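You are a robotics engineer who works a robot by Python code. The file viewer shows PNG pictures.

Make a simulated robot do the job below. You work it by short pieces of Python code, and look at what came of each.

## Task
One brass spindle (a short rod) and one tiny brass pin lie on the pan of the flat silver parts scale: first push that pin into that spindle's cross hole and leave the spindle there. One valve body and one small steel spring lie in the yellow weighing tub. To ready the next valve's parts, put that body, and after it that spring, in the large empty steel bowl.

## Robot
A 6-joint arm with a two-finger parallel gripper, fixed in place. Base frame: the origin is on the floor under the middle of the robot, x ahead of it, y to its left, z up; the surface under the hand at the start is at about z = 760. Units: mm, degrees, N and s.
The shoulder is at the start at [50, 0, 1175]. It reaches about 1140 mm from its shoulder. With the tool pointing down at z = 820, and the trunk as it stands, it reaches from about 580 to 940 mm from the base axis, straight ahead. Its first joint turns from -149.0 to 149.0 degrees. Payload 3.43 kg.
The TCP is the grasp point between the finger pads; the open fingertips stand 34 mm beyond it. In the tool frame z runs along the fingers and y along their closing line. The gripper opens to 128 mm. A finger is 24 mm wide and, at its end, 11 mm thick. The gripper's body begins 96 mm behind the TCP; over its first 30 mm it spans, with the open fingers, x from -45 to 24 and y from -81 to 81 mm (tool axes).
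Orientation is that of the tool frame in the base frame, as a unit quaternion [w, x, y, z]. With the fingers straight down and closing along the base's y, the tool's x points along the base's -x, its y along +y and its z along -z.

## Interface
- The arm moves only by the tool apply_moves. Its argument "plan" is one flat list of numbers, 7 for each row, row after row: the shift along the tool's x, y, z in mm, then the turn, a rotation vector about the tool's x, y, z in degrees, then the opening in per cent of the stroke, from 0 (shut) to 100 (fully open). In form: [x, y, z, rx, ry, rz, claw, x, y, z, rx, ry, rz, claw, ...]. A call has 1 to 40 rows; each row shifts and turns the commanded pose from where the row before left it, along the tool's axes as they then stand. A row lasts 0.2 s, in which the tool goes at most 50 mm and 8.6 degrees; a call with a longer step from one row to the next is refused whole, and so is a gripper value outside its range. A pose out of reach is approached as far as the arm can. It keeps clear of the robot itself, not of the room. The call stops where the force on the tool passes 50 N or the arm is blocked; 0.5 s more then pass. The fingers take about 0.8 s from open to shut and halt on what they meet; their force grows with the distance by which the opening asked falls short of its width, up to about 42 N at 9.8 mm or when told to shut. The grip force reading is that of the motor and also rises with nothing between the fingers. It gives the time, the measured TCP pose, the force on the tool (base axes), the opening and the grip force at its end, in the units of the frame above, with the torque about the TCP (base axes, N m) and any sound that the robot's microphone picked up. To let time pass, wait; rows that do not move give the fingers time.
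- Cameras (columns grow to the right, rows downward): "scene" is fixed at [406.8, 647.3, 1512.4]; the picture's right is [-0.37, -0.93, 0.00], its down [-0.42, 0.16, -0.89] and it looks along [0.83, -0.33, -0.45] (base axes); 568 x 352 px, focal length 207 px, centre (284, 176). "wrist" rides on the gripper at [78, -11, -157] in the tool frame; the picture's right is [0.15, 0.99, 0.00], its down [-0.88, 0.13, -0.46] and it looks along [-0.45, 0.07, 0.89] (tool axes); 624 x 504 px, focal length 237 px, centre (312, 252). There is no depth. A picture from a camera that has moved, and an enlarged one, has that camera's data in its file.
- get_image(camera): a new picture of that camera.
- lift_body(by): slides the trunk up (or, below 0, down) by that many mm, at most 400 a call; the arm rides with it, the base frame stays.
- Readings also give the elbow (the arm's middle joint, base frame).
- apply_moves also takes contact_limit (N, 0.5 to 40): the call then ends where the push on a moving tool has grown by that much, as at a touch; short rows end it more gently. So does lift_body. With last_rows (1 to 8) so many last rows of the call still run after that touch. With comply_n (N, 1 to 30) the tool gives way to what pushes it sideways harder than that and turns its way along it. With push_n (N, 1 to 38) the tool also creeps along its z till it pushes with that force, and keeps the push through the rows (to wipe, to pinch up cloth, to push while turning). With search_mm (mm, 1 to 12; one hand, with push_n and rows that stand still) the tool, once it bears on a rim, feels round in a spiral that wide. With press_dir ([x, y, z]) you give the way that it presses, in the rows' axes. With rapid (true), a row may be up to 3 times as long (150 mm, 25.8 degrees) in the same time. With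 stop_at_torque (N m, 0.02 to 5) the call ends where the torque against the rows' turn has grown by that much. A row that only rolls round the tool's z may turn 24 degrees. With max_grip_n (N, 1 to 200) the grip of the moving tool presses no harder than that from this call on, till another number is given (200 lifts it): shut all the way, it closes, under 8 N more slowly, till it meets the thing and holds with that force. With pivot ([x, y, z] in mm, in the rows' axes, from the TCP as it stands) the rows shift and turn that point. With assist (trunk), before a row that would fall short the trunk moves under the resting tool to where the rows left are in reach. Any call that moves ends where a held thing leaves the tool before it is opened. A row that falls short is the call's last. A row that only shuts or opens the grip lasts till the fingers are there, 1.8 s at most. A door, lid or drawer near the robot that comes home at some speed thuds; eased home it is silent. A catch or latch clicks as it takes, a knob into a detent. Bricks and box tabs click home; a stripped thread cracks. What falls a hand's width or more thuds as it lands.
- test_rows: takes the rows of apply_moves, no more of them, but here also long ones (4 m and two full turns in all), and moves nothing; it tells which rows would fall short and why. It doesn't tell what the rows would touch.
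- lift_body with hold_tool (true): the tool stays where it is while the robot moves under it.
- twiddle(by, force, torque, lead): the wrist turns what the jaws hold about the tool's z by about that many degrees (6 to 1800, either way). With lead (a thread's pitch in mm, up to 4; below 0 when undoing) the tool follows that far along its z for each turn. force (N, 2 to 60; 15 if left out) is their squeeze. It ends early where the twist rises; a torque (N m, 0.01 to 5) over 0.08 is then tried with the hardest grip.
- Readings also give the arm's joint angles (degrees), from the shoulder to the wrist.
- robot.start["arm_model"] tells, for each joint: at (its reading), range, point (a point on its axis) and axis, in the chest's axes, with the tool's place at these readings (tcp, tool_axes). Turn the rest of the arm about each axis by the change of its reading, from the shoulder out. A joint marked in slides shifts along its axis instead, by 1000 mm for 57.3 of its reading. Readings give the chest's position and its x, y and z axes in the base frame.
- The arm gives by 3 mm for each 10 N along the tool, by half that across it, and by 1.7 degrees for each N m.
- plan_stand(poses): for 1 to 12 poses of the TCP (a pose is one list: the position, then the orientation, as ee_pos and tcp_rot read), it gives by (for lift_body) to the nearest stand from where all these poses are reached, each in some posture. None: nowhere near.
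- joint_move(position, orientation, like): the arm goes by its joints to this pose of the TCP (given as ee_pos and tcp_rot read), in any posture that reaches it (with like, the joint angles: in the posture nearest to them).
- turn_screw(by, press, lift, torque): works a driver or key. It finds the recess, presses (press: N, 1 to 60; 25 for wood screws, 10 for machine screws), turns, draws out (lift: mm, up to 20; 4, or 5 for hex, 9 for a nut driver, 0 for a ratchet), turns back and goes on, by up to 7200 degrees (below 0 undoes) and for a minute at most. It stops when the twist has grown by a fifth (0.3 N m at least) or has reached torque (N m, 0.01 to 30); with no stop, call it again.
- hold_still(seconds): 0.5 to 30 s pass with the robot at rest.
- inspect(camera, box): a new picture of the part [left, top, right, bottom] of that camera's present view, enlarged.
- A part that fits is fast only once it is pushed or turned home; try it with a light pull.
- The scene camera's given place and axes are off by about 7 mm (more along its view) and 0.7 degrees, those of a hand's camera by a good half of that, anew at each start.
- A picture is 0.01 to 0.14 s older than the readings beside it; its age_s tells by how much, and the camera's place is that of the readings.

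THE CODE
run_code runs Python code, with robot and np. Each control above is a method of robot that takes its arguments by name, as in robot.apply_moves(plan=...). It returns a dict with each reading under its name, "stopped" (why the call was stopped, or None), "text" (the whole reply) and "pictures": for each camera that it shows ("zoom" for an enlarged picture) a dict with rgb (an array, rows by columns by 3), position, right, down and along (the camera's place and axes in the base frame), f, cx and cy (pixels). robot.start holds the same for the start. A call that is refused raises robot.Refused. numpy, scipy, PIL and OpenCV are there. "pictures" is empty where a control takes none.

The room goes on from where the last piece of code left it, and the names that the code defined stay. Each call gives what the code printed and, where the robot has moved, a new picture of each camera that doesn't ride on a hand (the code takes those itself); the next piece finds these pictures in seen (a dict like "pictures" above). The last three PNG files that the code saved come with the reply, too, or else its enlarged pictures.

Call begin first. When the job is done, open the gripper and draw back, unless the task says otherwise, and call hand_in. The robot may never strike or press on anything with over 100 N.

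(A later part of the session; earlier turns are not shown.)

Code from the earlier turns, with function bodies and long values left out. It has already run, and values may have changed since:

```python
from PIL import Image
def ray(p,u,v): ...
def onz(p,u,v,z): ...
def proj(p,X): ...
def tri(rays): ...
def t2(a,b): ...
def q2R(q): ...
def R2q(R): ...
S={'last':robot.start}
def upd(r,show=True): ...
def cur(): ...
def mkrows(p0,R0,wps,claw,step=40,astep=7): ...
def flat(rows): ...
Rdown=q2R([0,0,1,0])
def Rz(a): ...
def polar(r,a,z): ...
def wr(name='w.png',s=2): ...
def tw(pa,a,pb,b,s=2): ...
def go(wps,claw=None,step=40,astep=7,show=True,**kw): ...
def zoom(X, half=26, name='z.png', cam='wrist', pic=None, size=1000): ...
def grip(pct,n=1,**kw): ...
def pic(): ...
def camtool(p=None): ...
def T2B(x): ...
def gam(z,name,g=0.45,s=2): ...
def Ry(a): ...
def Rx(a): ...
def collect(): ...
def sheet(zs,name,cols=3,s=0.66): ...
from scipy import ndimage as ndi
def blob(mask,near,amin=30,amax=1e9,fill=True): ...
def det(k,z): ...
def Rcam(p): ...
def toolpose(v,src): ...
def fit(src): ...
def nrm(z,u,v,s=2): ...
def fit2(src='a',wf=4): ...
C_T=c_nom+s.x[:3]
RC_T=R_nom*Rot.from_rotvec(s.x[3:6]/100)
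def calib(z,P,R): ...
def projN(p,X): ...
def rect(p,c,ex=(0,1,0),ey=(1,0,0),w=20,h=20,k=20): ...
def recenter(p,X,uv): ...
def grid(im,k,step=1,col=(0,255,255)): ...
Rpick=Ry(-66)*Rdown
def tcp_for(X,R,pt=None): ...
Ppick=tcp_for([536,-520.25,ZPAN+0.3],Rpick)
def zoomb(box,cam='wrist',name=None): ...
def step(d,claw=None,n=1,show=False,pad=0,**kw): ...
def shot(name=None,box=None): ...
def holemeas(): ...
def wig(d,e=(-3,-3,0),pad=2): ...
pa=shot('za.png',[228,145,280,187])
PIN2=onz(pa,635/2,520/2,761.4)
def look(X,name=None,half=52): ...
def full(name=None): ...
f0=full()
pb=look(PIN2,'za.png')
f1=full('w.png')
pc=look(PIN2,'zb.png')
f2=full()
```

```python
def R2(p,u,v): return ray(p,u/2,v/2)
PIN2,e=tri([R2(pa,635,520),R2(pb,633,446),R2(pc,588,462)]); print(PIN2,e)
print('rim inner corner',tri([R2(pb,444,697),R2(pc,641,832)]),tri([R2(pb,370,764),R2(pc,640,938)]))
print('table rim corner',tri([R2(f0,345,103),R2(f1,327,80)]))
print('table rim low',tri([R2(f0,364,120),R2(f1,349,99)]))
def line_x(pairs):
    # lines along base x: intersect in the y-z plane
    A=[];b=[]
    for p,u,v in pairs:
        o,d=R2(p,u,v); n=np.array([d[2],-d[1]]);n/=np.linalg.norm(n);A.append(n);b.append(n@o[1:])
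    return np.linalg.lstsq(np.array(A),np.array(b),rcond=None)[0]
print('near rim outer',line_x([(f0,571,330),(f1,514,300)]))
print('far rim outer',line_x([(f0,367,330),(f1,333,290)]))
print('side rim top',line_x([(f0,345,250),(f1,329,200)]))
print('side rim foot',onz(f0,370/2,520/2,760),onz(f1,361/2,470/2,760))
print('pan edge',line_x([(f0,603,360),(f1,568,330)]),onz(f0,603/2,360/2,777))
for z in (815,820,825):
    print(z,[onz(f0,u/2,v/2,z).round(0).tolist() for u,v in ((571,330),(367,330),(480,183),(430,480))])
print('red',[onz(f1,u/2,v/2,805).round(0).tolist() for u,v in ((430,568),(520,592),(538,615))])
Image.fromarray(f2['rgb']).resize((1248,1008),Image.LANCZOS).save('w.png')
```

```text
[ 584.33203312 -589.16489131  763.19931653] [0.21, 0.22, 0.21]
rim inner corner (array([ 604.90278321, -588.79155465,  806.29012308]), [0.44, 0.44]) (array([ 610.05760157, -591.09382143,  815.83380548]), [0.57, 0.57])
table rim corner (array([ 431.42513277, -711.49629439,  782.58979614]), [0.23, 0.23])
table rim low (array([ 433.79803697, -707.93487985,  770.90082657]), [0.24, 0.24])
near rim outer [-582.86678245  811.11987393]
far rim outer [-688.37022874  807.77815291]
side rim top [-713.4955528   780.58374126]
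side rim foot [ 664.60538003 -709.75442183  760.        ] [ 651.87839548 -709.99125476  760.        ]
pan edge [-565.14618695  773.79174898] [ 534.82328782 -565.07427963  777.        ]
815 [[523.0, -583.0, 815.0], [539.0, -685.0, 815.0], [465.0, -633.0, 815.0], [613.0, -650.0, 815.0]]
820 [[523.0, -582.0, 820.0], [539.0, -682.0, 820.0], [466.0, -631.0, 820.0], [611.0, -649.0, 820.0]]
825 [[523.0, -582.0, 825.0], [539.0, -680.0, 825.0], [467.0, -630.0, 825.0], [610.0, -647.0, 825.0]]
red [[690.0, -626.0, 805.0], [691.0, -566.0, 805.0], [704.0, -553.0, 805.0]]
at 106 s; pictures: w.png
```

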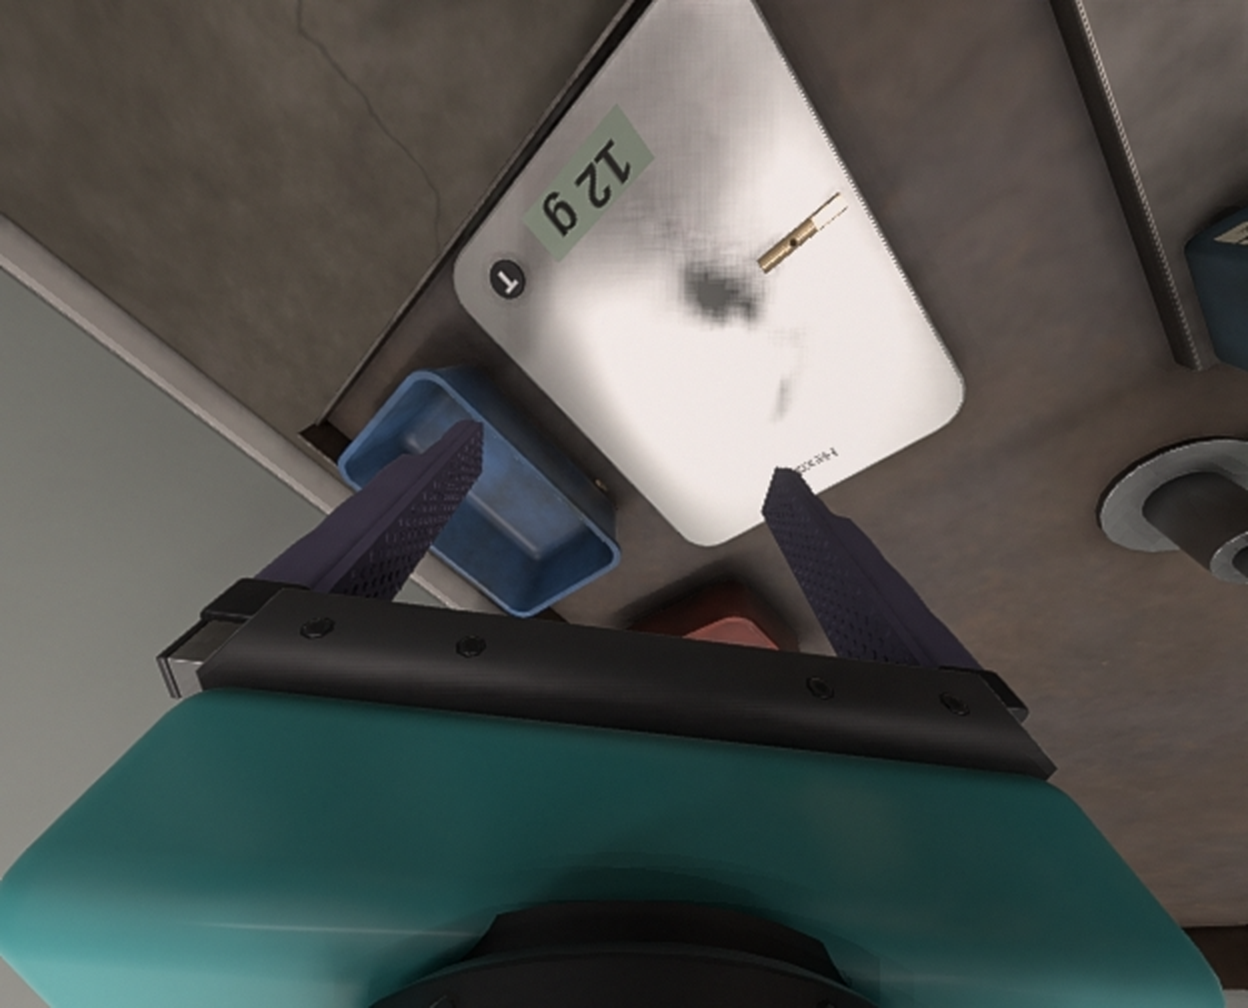

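```python
r=go([([545,-560,890],Rz(-20)*Rdown),([539,-640,890],Rdown)],claw=3,step=25,astep=6)
bin0=full()
r=go([([539,-645,812],Rdown)],step=15,contact_limit=4)
wr('w.png')
if not r['stopped']:
    r=go([([539,-675,812],Rdown)],step=5,contact_limit=4)
bin1=full('w2.png')
```

```text
t 108.8 pos [538.6, -639.6, 889.7] q [0.001, 0.001, 1.0, 0.001] F [0.0, -0.1, -0.2] M [0.01, 0.01, -0.01] w 4.7 g 0.1 J [52.7, 83.4, 0.0, 16.6, 0.1, -83.4, -52.6] stop None
t 112.3 pos [538.3, -643.8, 813.5] q [0.001, 0.001, 1.0, 0.001] F [1.3, 0.8, 0.1] M [-0.02, 0.01, 0.0] w 4.7 g 0.1 J [52.9, 78.1, 0.0, 17.5, 0.1, -78.1, -52.8] stop None
t 114.1 pos [538.1, -676.5, 811.7] q [-0.001, 0.001, 1.0, -0.002] F [-0.3, -0.2, -0.4] M [0.0, 0.01, 0.02] w 4.7 g 0.0 J [54.1, 78.3, 0.0, 19.0, -0.3, -78.2, -53.9] stop None
at 114 s; pictures: scene, w.png, w2.png
```

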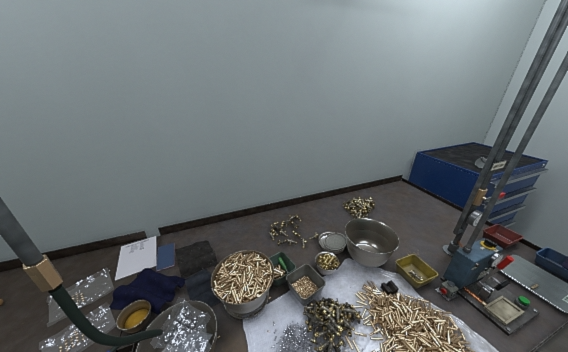

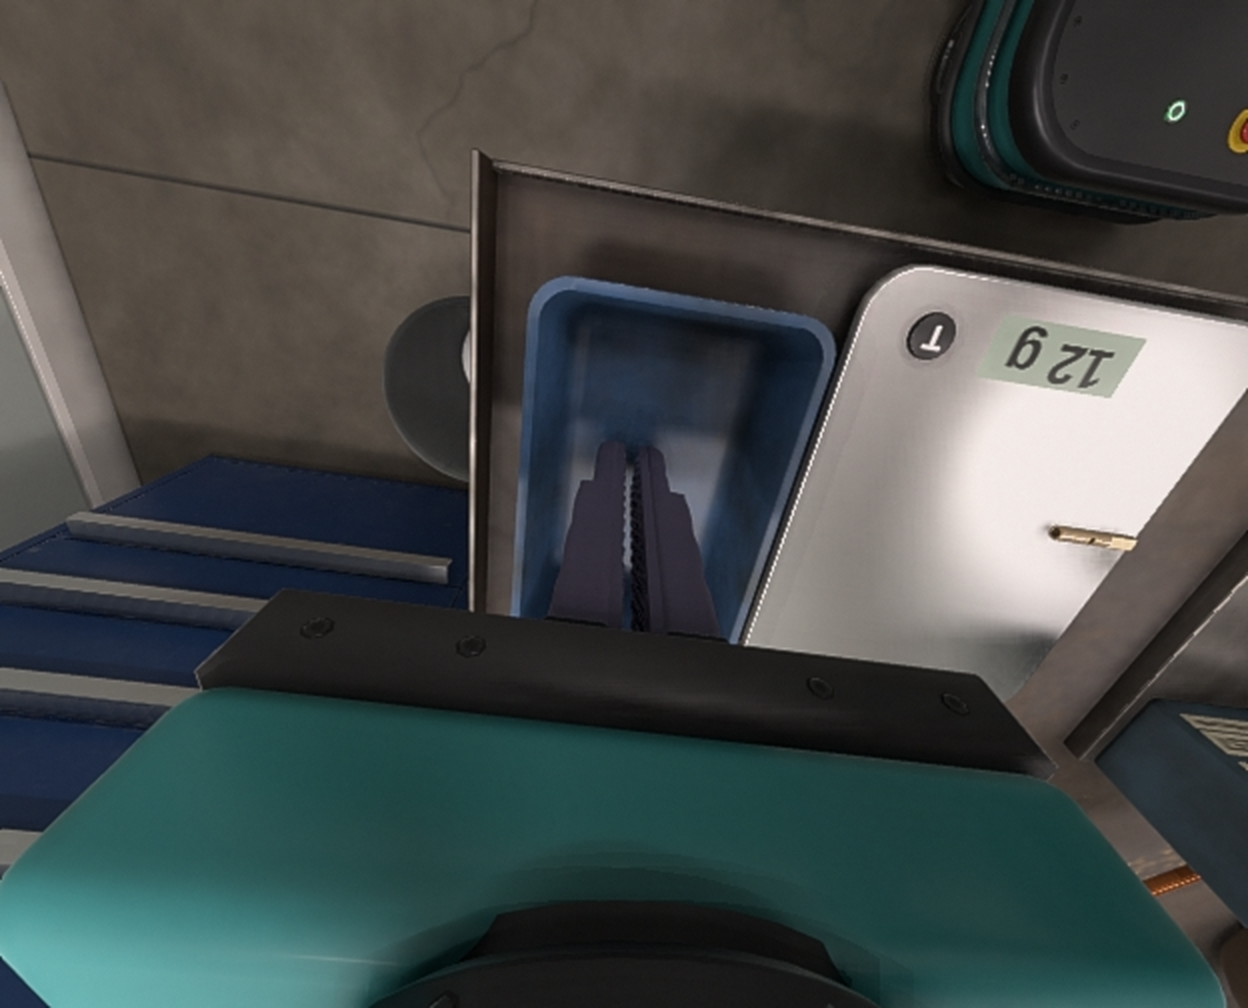

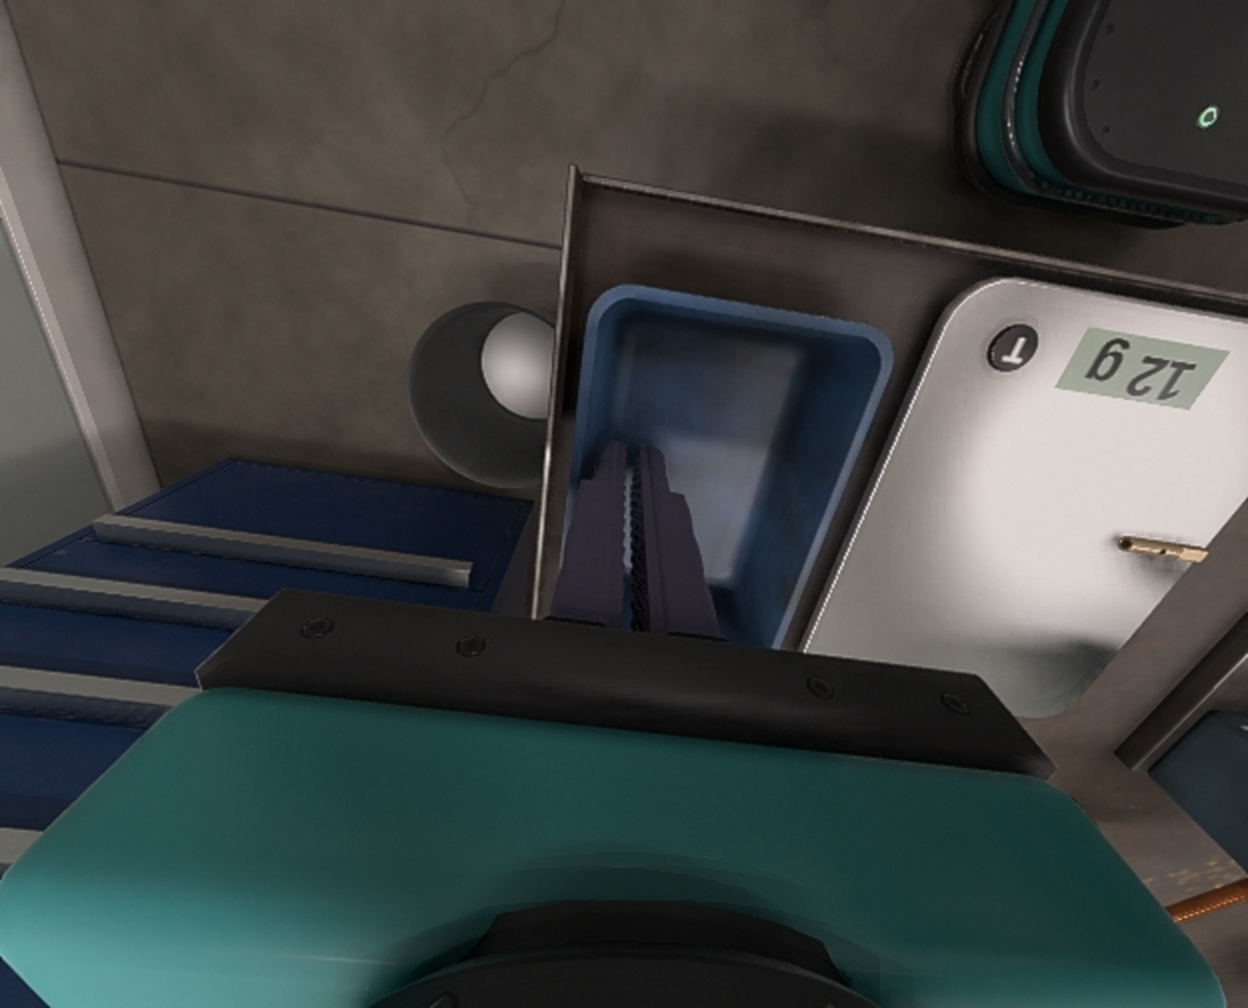

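```python
print([onz(bin1,u/2,v/2,812).round(1).tolist() for u,v in ((586,350),(886,380),(790,600),(750,300))])
r=go([([538.5,-684.5,812],Rdown)],step=3,contact_limit=3)
r=go([([539,-670,815],Rdown),([539,-660,890],Rdown)],step=15)
r=go([([584,-570,880],Rz(-90)*Rdown)],claw=25,step=20,astep=6)
pb=look(PIN2,'za.png'); f3=full('w.png')
```

```text
[[484.9, -698.7, 812.0], [479.1, -597.1, 812.0], [573.7, -600.7, 812.0], [461.9, -649.2, 812.0]]
t 115.2 pos [540.8, -684.6, 811.1] q [0.0, -0.003, 1.0, 0.0] F [0.3, -0.1, -0.2] M [-0.05, 0.0, 0.02] w 4.7 g 0.0 J [54.3, 78.4, 0.0, 19.4, 0.0, -78.4, -54.6] stop None
t 117.1 pos [537.6, -658.3, 889.9] q [0.0, 0.002, 1.0, 0.0] F [-0.1, 1.8, -0.8] M [-0.01, 0.01, 0.01] w 4.7 g 0.0 J [53.4, 83.6, 0.0, 17.5, -0.1, -83.5, -53.2] stop None
t 120.5 pos [584.4, -571.2, 879.9] q [0.0, 0.707, 0.708, -0.003] F [-0.3, -0.2, 0.1] M [0.02, 0.02, 0.02] w 31.6 g 0.1 J [46.8, 82.4, 0.0, 15.4, -0.4, -82.4, 43.1] stop None
at 121 s; pictures: scene, za.png, w.png
```

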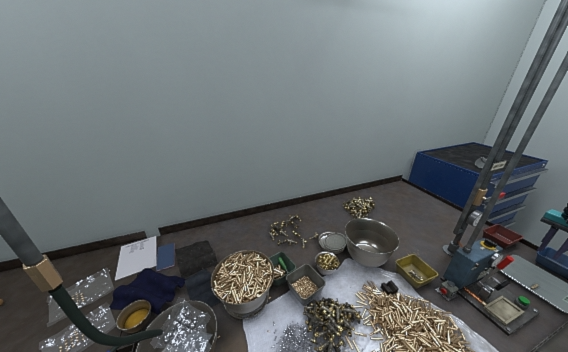

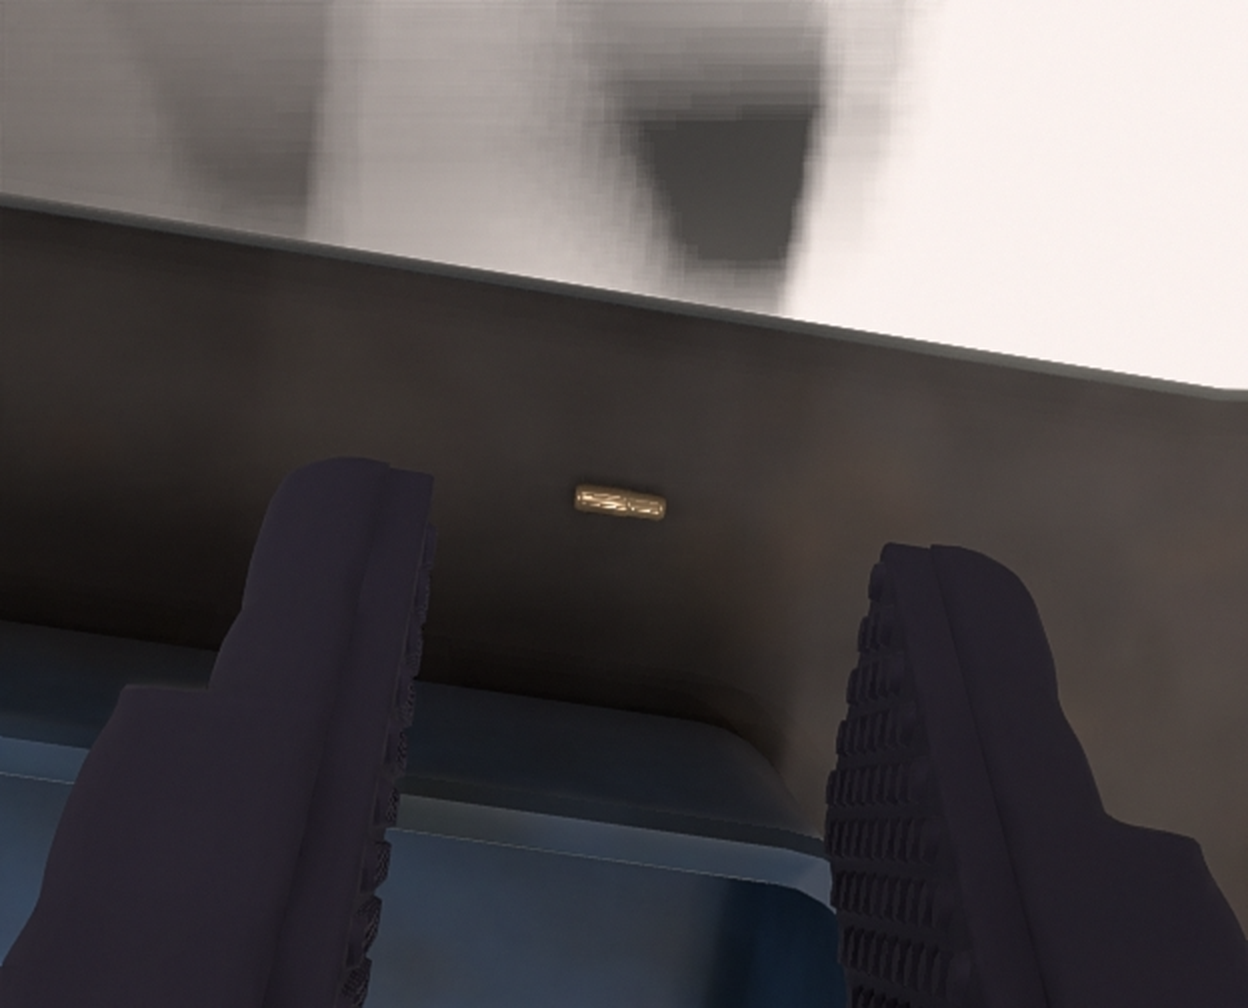

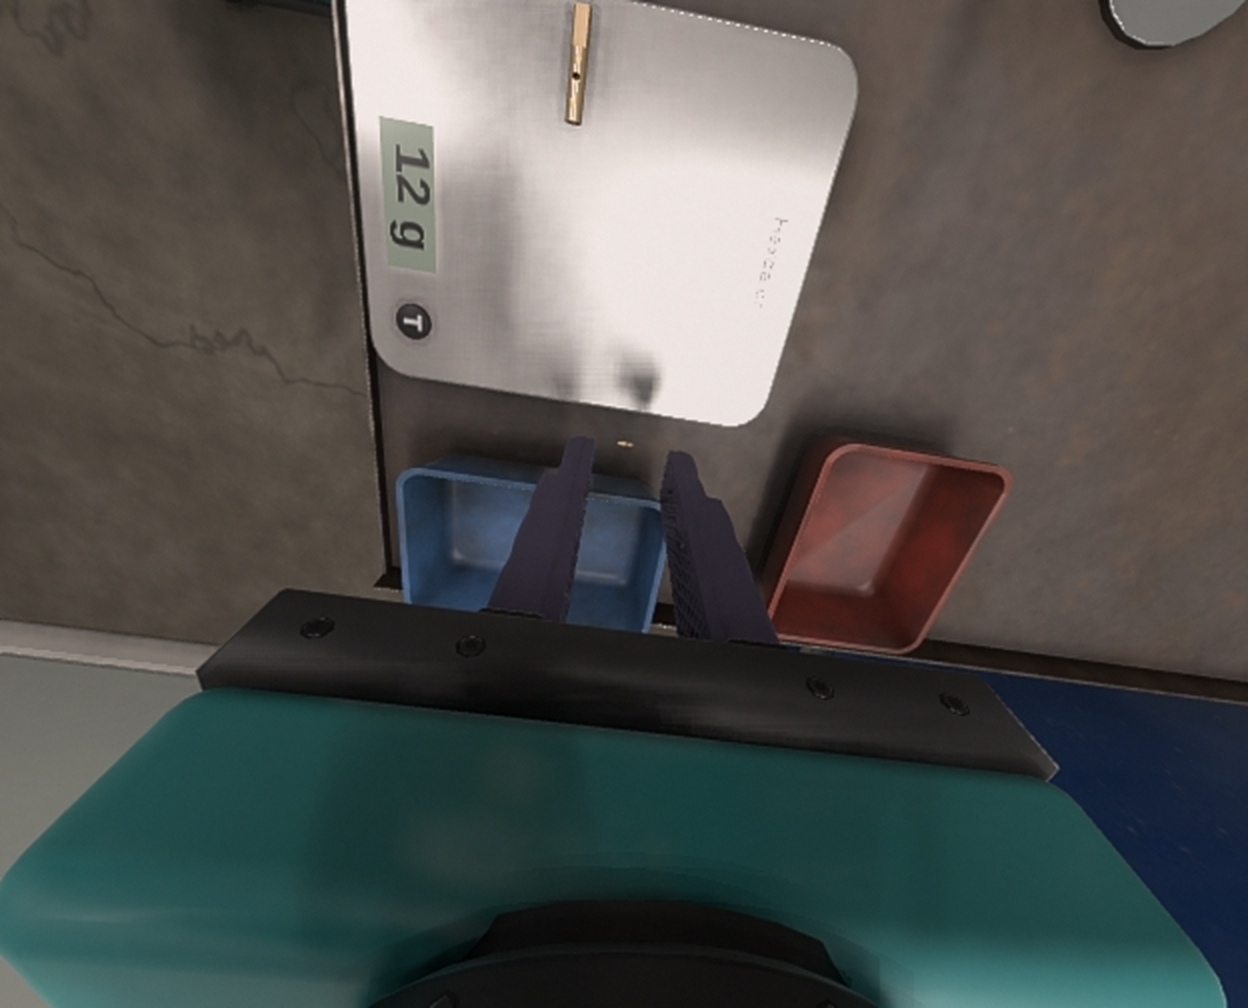

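```python
def pinfit(p,X,thr=0.25,k=20,save=None):
    im=rect(p,X,w=24,h=24,k=k); f=im.astype(float)
    m=ndi.binary_opening(ndi.binary_closing(((f[...,0]-f[...,2])/(f.mean(2)+10)>thr)&(f.mean(2)>45),iterations=4),iterations=3)
    b=blob(m,np.array([12*k,12*k]),8*k*k,60*k*k)
    if save: Image.fromarray(grid(im,k)).resize((960,960),Image.LANCZOS).save(save)
    if b is None: return None
    ys,xs=np.nonzero(b[3]); Q=np.c_[ys+.5,xs+.5]/k-12
    w_,V=np.linalg.eigh(np.cov(Q.T)); d=V[:,1]*np.sign(V[0,1]); t=Q@d; n=Q@np.array([-d[1],d[0]])
    c=(t.min()+t.max())/2*d+n.mean()*np.array([-d[1],d[0]])
    return np.array(X)+[c[0],c[1],0],np.degrees(np.arctan2(d[1],d[0])),np.ptp(t)
o=pinfit(pb,PIN2);print(o, onz(pb,600/2,815/2,812))
Rg=Rz(-90+o[1])*Rdown
r=go([([o[0][0],-585,865],Rg)],claw=14,step=15)
r=go([([o[0][0],-585,802],Rg)],step=8,contact_limit=4)
pb=look(PIN2,'za.png'); o=pinfit(pb,PIN2);print(o)
def tooloff(p,X):
    # X in the tool frame of that picture
    Rt=Rcam(p)*RC_T.inv(); return Rt.inv().apply(X-p['position'])+C_T
print(tooloff(pb,o[0]))
```

```text
(array([ 584.10477623, -589.05416441,  763.19931653]), np.float64(0.41614709515973186), np.float64(9.600836246919405)) [ 584.58000081 -601.30074321  812.        ]
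t 122.1 pos [583.3, -584.1, 864.8] q [-0.002, 0.706, 0.708, 0.003] F [0.3, 0.1, 0.1] M [0.02, 0.01, 0.0] w 17.6 g 0.1 J [47.6, 81.4, 0.0, 16.1, 0.2, -81.6, 42.1] stop None
t 125.0 pos [585.9, -585.8, 801.5] q [0.002, 0.703, 0.711, 0.0] F [0.0, 0.6, 0.0] M [-0.05, 0.02, -0.01] w 17.6 g 0.1 J [47.6, 77.1, 0.0, 16.8, 0.0, -76.9, 41.8] stop None
(array([ 585.2564044 , -589.34355928,  763.19931653]), np.float64(0.24617140596923984), np.float64(9.502919857325804))
[-3.31990388 -0.42424005 38.57392132]
at 126 s; pictures: scene, za.png
```

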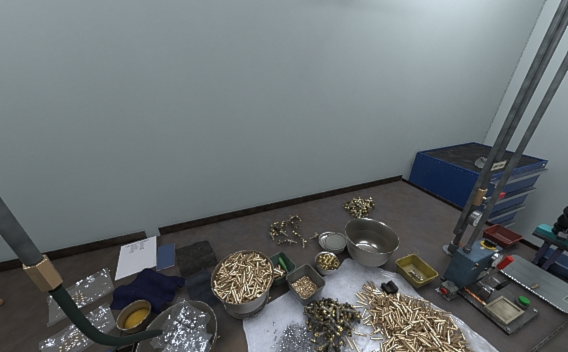

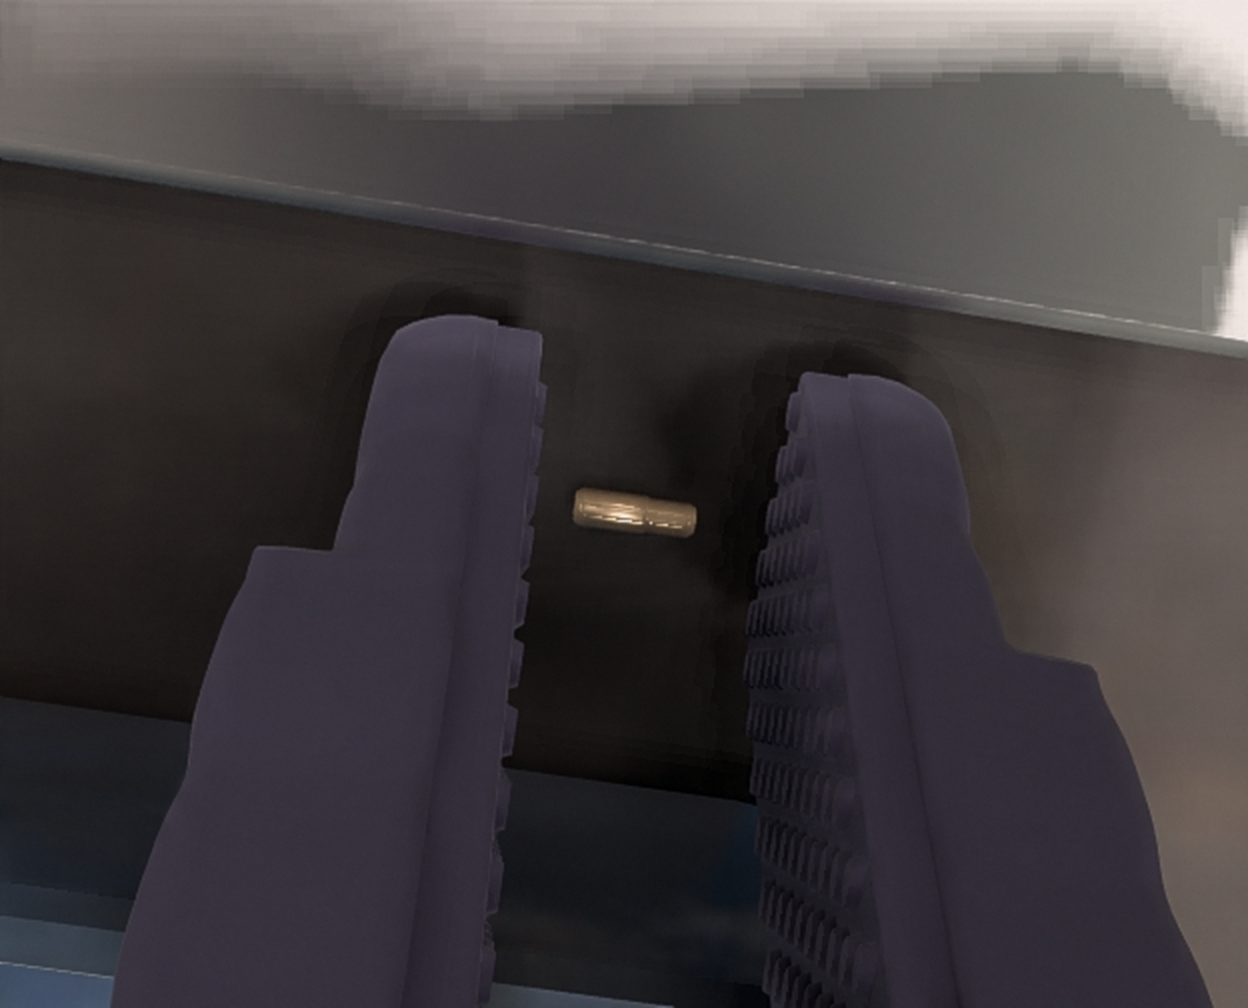

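```python
def meanF(sec=0.6):
    r=upd(robot.hold_still(seconds=sec),False); return np.array(r['mean force'])
F0=meanF(1); print(F0)
for i in range(16):
    step([0,0,-1 if i<4 else -.5]); F=meanF()
    print(i,S['last']['ee_pos'],(F-F0).round(2))
    if F[2]-F0[2]>0.9: break
pb=look(PIN2,'za.png'); o=pinfit(pb,PIN2);print(o,tooloff(pb,o[0]))
```

```text
[0.21 0.   0.05]
0 [585.4, -586.8, 801.2] [-0.15 -0.21  0.11]
1 [585.5, -585.4, 798.3] [-0.29  0.17  0.13]
2 [585.1, -584.8, 798.7] [-0.07  0.22  0.18]
3 [585.2, -584.8, 798.8] [-0.27 -0.02 -0.31]
4 [584.6, -585.9, 798.0] [-0.43  0.15  0.06]
5 [584.6, -585.9, 798.0] [-0.3   0.32 -0.33]
6 [585.1, -586.3, 795.2] [-0.48 -0.05  0.09]
7 [585.1, -586.3, 795.2] [-0.03  0.22  0.28]
8 [584.4, -586.3, 795.6] [-0.42 -0.15  0.38]
9 [584.4, -586.3, 795.6] [-0.58  0.13  0.11]
10 [583.7, -586.3, 794.3] [-0.31 -0.13 -0.04]
11 [583.7, -586.3, 794.3] [-0.37 -0.46 -0.12]
12 [583.8, -586.0, 794.2] [-0.87 -1.92  2.36]
(array([ 584.12973342, -589.84144228,  763.19931653]), np.float64(1.0672279282985526), np.float64(9.56044996992496)) [-3.60142689  0.05415602 30.86544568]
at 141 s; pictures: scene, za.png
```

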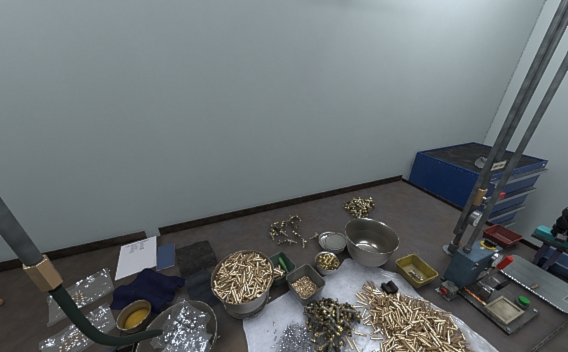

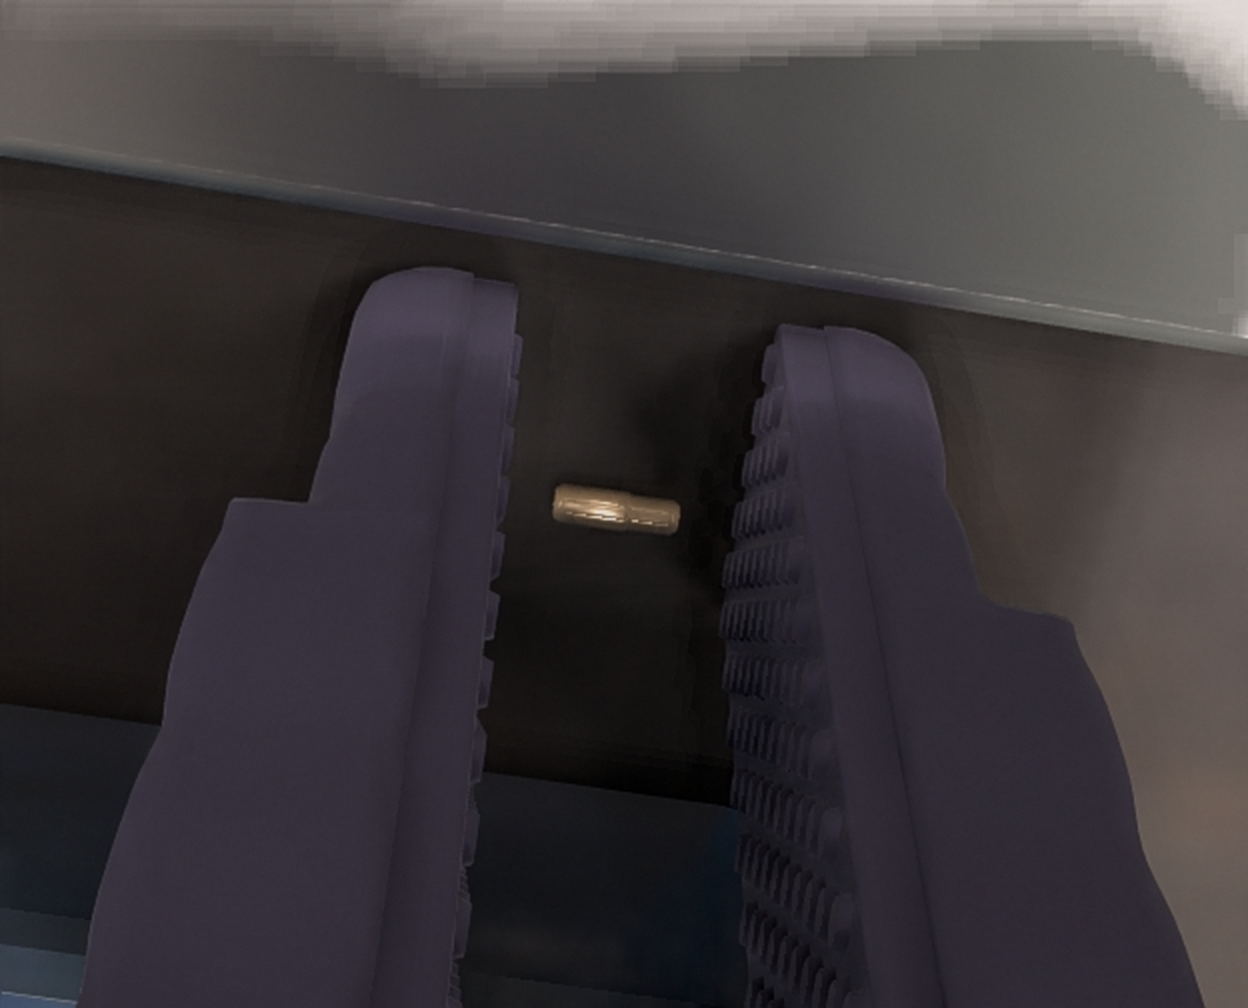

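```python
r=grip(0,1,max_grip_n=6); print(r['text'])
print(meanF(1),S['last']['width'],S['last']['grasp_force'])
g0=shot('za.png')
r=step([0,0,6],n=6,show=True); print(meanF(.6),S['last']['width'],S['last']['grasp_force'])
g1=shot('zb.png')
```

```text
t 143.8 pos [583.9, -585.7, 794.1] q [0.001, 0.702, 0.712, -0.001] F [-0.3, -0.3, 0.7] M [-0.01, -0.04, -0.03] w 8.9 g 7.7 J [47.5, 76.6, 0.0, 16.9, -0.1, -76.4, 41.8] stop None
time: 143.8
ee_pos: [583.9, -585.7, 794.1]
tcp_rot: [0.001, 0.702, 0.712, -0.001]
wrist_force: [-0.3, -0.3, 0.7]
mean force: [-0.19, -0.16, 0.87]
moment: [-0.01, -0.04, -0.03]
width: 8.9
grasp_force: 7.7
joint angles: [47.5, 76.6, 0.0, 16.9, -0.1, -76.4, 41.8]
elbow: [518.4, -514.2, 1064.3]
joints allow a turn about the tool's z of: [130.0, -210.0]
trunk travel left (down, up): [-705.0, 5.0]
chest position: [-0.2, 0.4, 1230.0]
chest axes: [[1.0, 0.0, 0.0001], [0.0, 1.0, 0.0], [-0.0001, 0.0, 1.0]]
[0.02 0.1  0.27] 9.0 7.9
t 146.3 pos [585.9, -585.0, 799.3] q [0.003, 0.702, 0.712, -0.001] F [0.1, 0.1, -0.5] M [0.0, -0.01, 0.01] w 9.0 g 7.6 J [47.5, 77.0, 0.0, 16.9, -0.1, -76.8, 41.8] stop None
[-0.22  0.21  0.35] 9.0 7.1
at 147 s; pictures: scene, za.png, zb.png
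```

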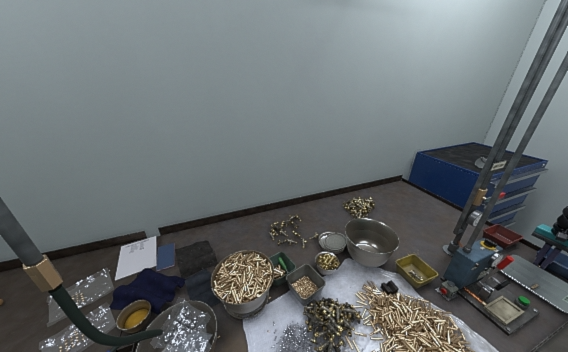

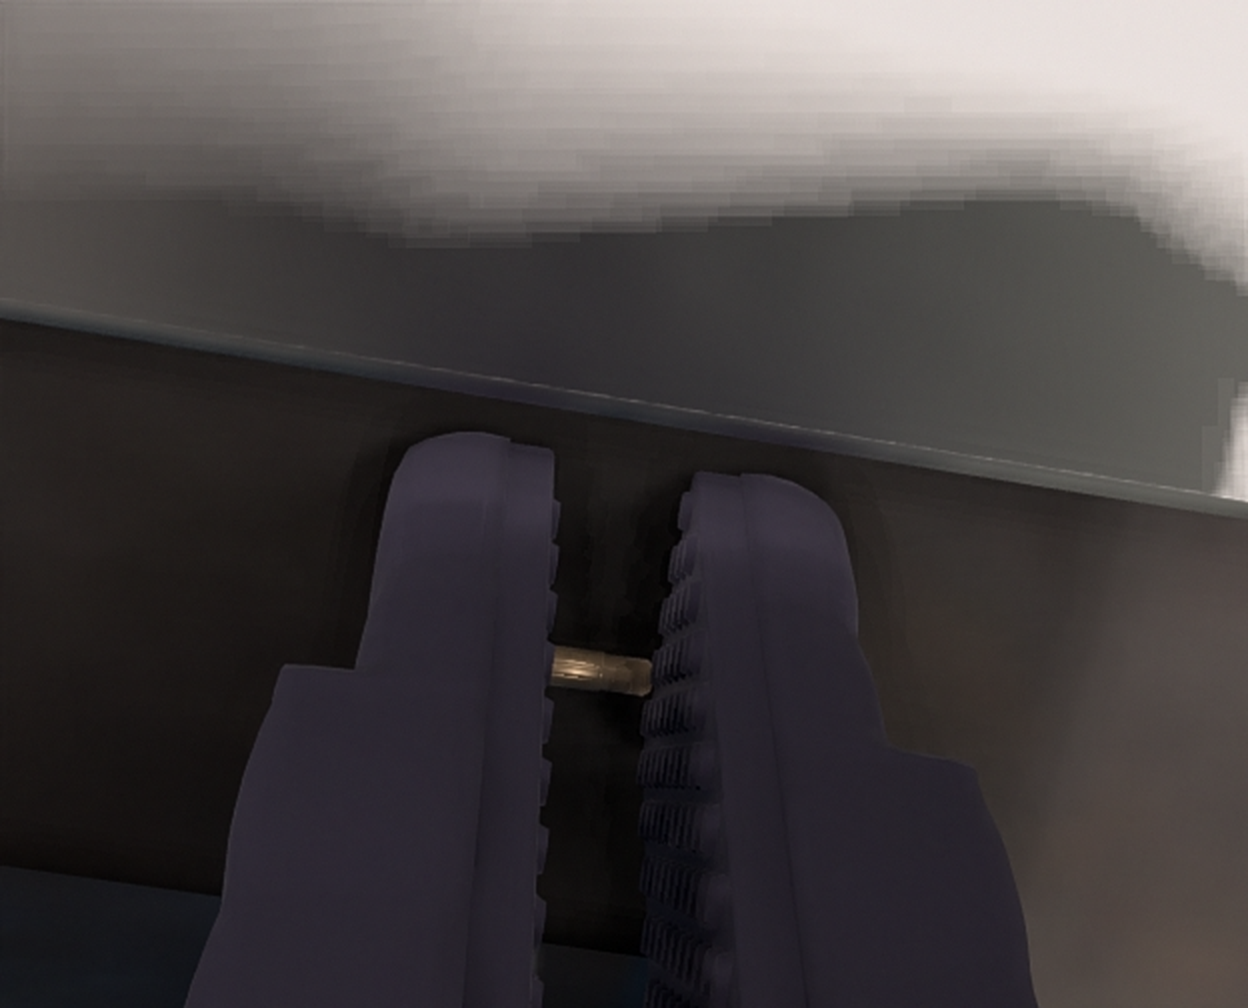

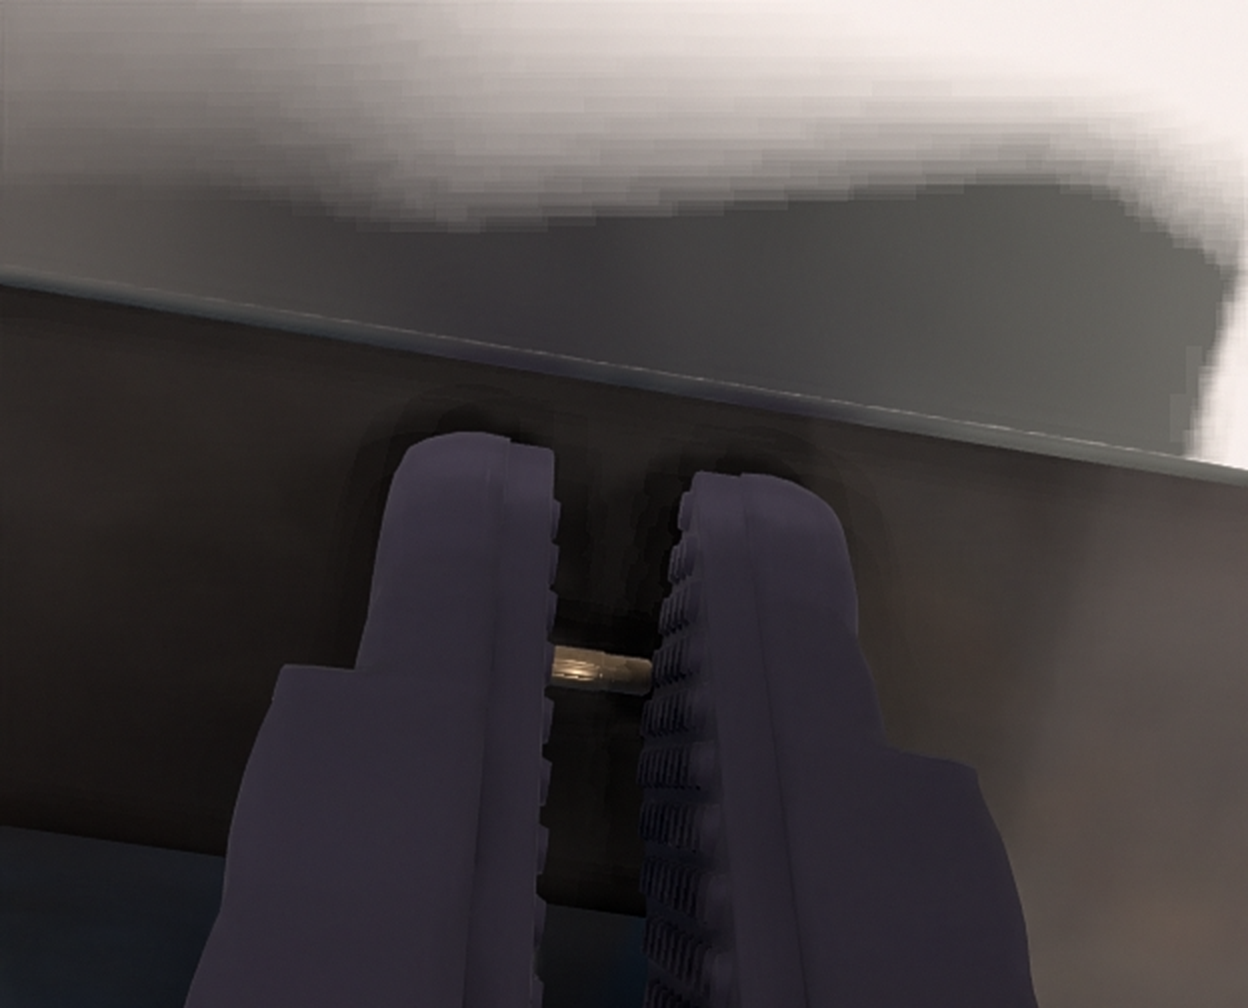

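```python
P,R=cur()
Rg=Rz(-90)*Rdown
r=go([([585,-584,830],Rg),([540,-492,830],Rg),([540,-492,817],Rg)],step=6,astep=1)
F0=meanF(1); print(F0,S['last']['width'])
for i in range(18):
    step([0,0,-1 if i<3 else -.5]); F=meanF()
    print(i,S['last']['ee_pos'],(F-F0).round(2))
    if F[2]-F0[2]>0.9: break
g1=shot('za.png')
```

```text
t 152.6 pos [539.6, -492.4, 815.8] q [0.002, 0.709, 0.706, 0.0] F [-0.7, 0.6, -0.1] M [0.02, 0.04, 0.02] w 9.0 g 7.1 J [45.2, 76.5, 0.0, 11.1, -0.1, -76.3, 45.2] stop None
[-0.03  0.12  0.04] 9.0
0 [539.6, -491.7, 815.6] [ 0.08 -0.57 -0.11]
1 [539.2, -493.0, 814.7] [-0.13 -0.18 -0.3 ]
2 [539.7, -493.5, 812.7] [ 0.23 -0.58 -0.47]
3 [539.7, -493.5, 812.7] [-0.32 -0.12  0.08]
4 [539.1, -493.3, 812.5] [-0.12  0.02  0.22]
5 [539.1, -493.3, 812.5] [ 0.11  0.07 -0.15]
6 [539.1, -493.3, 812.5] [0.21 0.28 0.16]
7 [539.1, -493.4, 812.1] [ 0.96 -0.25  1.79]
at 162 s; pictures: scene, za.png
```

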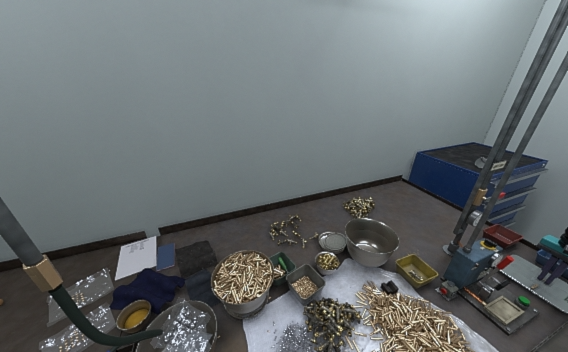

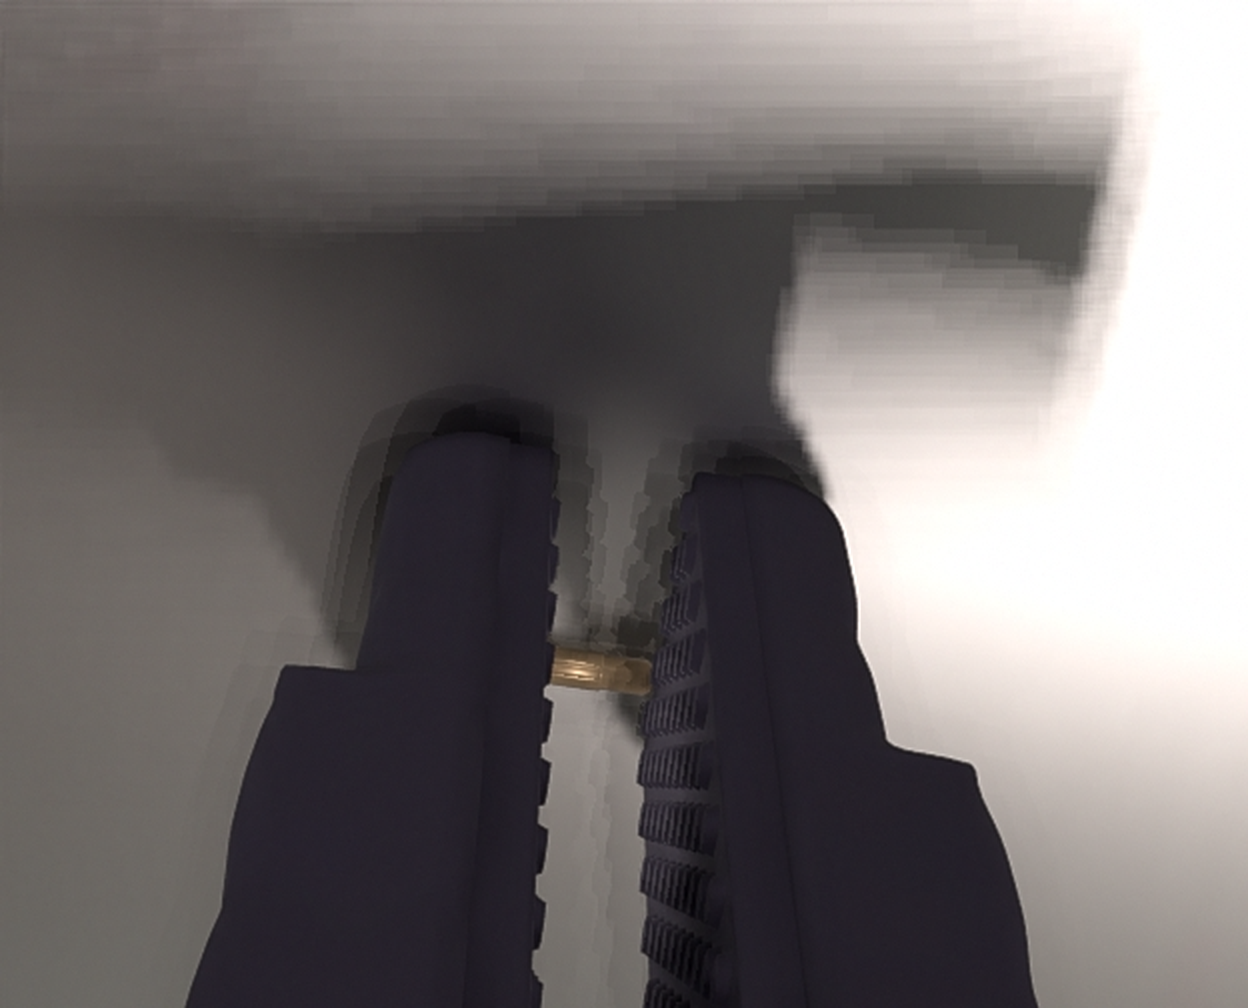

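```python
ZPAN=778.2
r=grip(11.5,1)
P,R=cur(); PIN3=np.array([P[0],P[1]-3.5,ZPAN+1.4])
for i in range(3):
    meanF(1); p=shot(); print(pinfit(p,PIN3))
r=step([0,0,4],n=4); meanF(1); p=shot(); print(pinfit(p,PIN3))
r=step([0,0,16],n=4,show=True); grip(25)
for i in range(2):
    meanF(2); p=shot('za.png'); print(pinfit(p,PIN3))
```

```text
t 162.5 pos [538.9, -493.4, 812.1] q [0.002, 0.709, 0.706, 0.0] F [0.2, 0.4, 0.8] M [-0.05, 0.02, 0.02] w 15.0 g 0.0 J [45.2, 76.1, 0.0, 11.1, -0.1, -76.0, 45.1] stop None
(array([ 538.32482967, -497.68568298,  779.6       ]), np.float64(0.10926763451570544), np.float64(9.500936263889438))
(array([ 538.32637048, -497.68823402,  779.6       ]), np.float64(0.23215456263320286), np.float64(9.49931423903367))
(array([ 538.37152394, -497.69619326,  779.6       ]), np.float64(0.3766233375999332), np.float64(9.505710703313135))
(array([ 538.3480464 , -498.97369275,  779.6       ]), np.float64(0.22328167276770916), np.float64(9.551096581166444))
t 168.7 pos [538.5, -492.5, 830.4] q [0.002, 0.709, 0.706, 0.0] F [0.9, 0.2, 0.4] M [0.01, -0.02, -0.01] w 15.0 g 0.0 J [45.2, 77.6, 0.0, 10.9, -0.1, -77.5, 45.1] stop None
t 169.5 pos [538.3, -492.5, 830.2] q [0.002, 0.709, 0.706, 0.0] F [-0.4, -0.2, -0.6] M [-0.01, 0.0, 0.0] w 32.0 g 0.1 J [45.2, 77.6, 0.0, 10.9, -0.1, -77.4, 45.1] stop None
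(array([ 538.52486437, -497.81208792,  779.6       ]), np.float64(-0.04794492331501258), np.float64(9.301377458447877))
(array([ 538.5242724 , -497.79835252,  779.6       ]), np.float64(0.12762443300426857), np.float64(9.301090660895639))
at 174 s; pictures: scene, za.png
```

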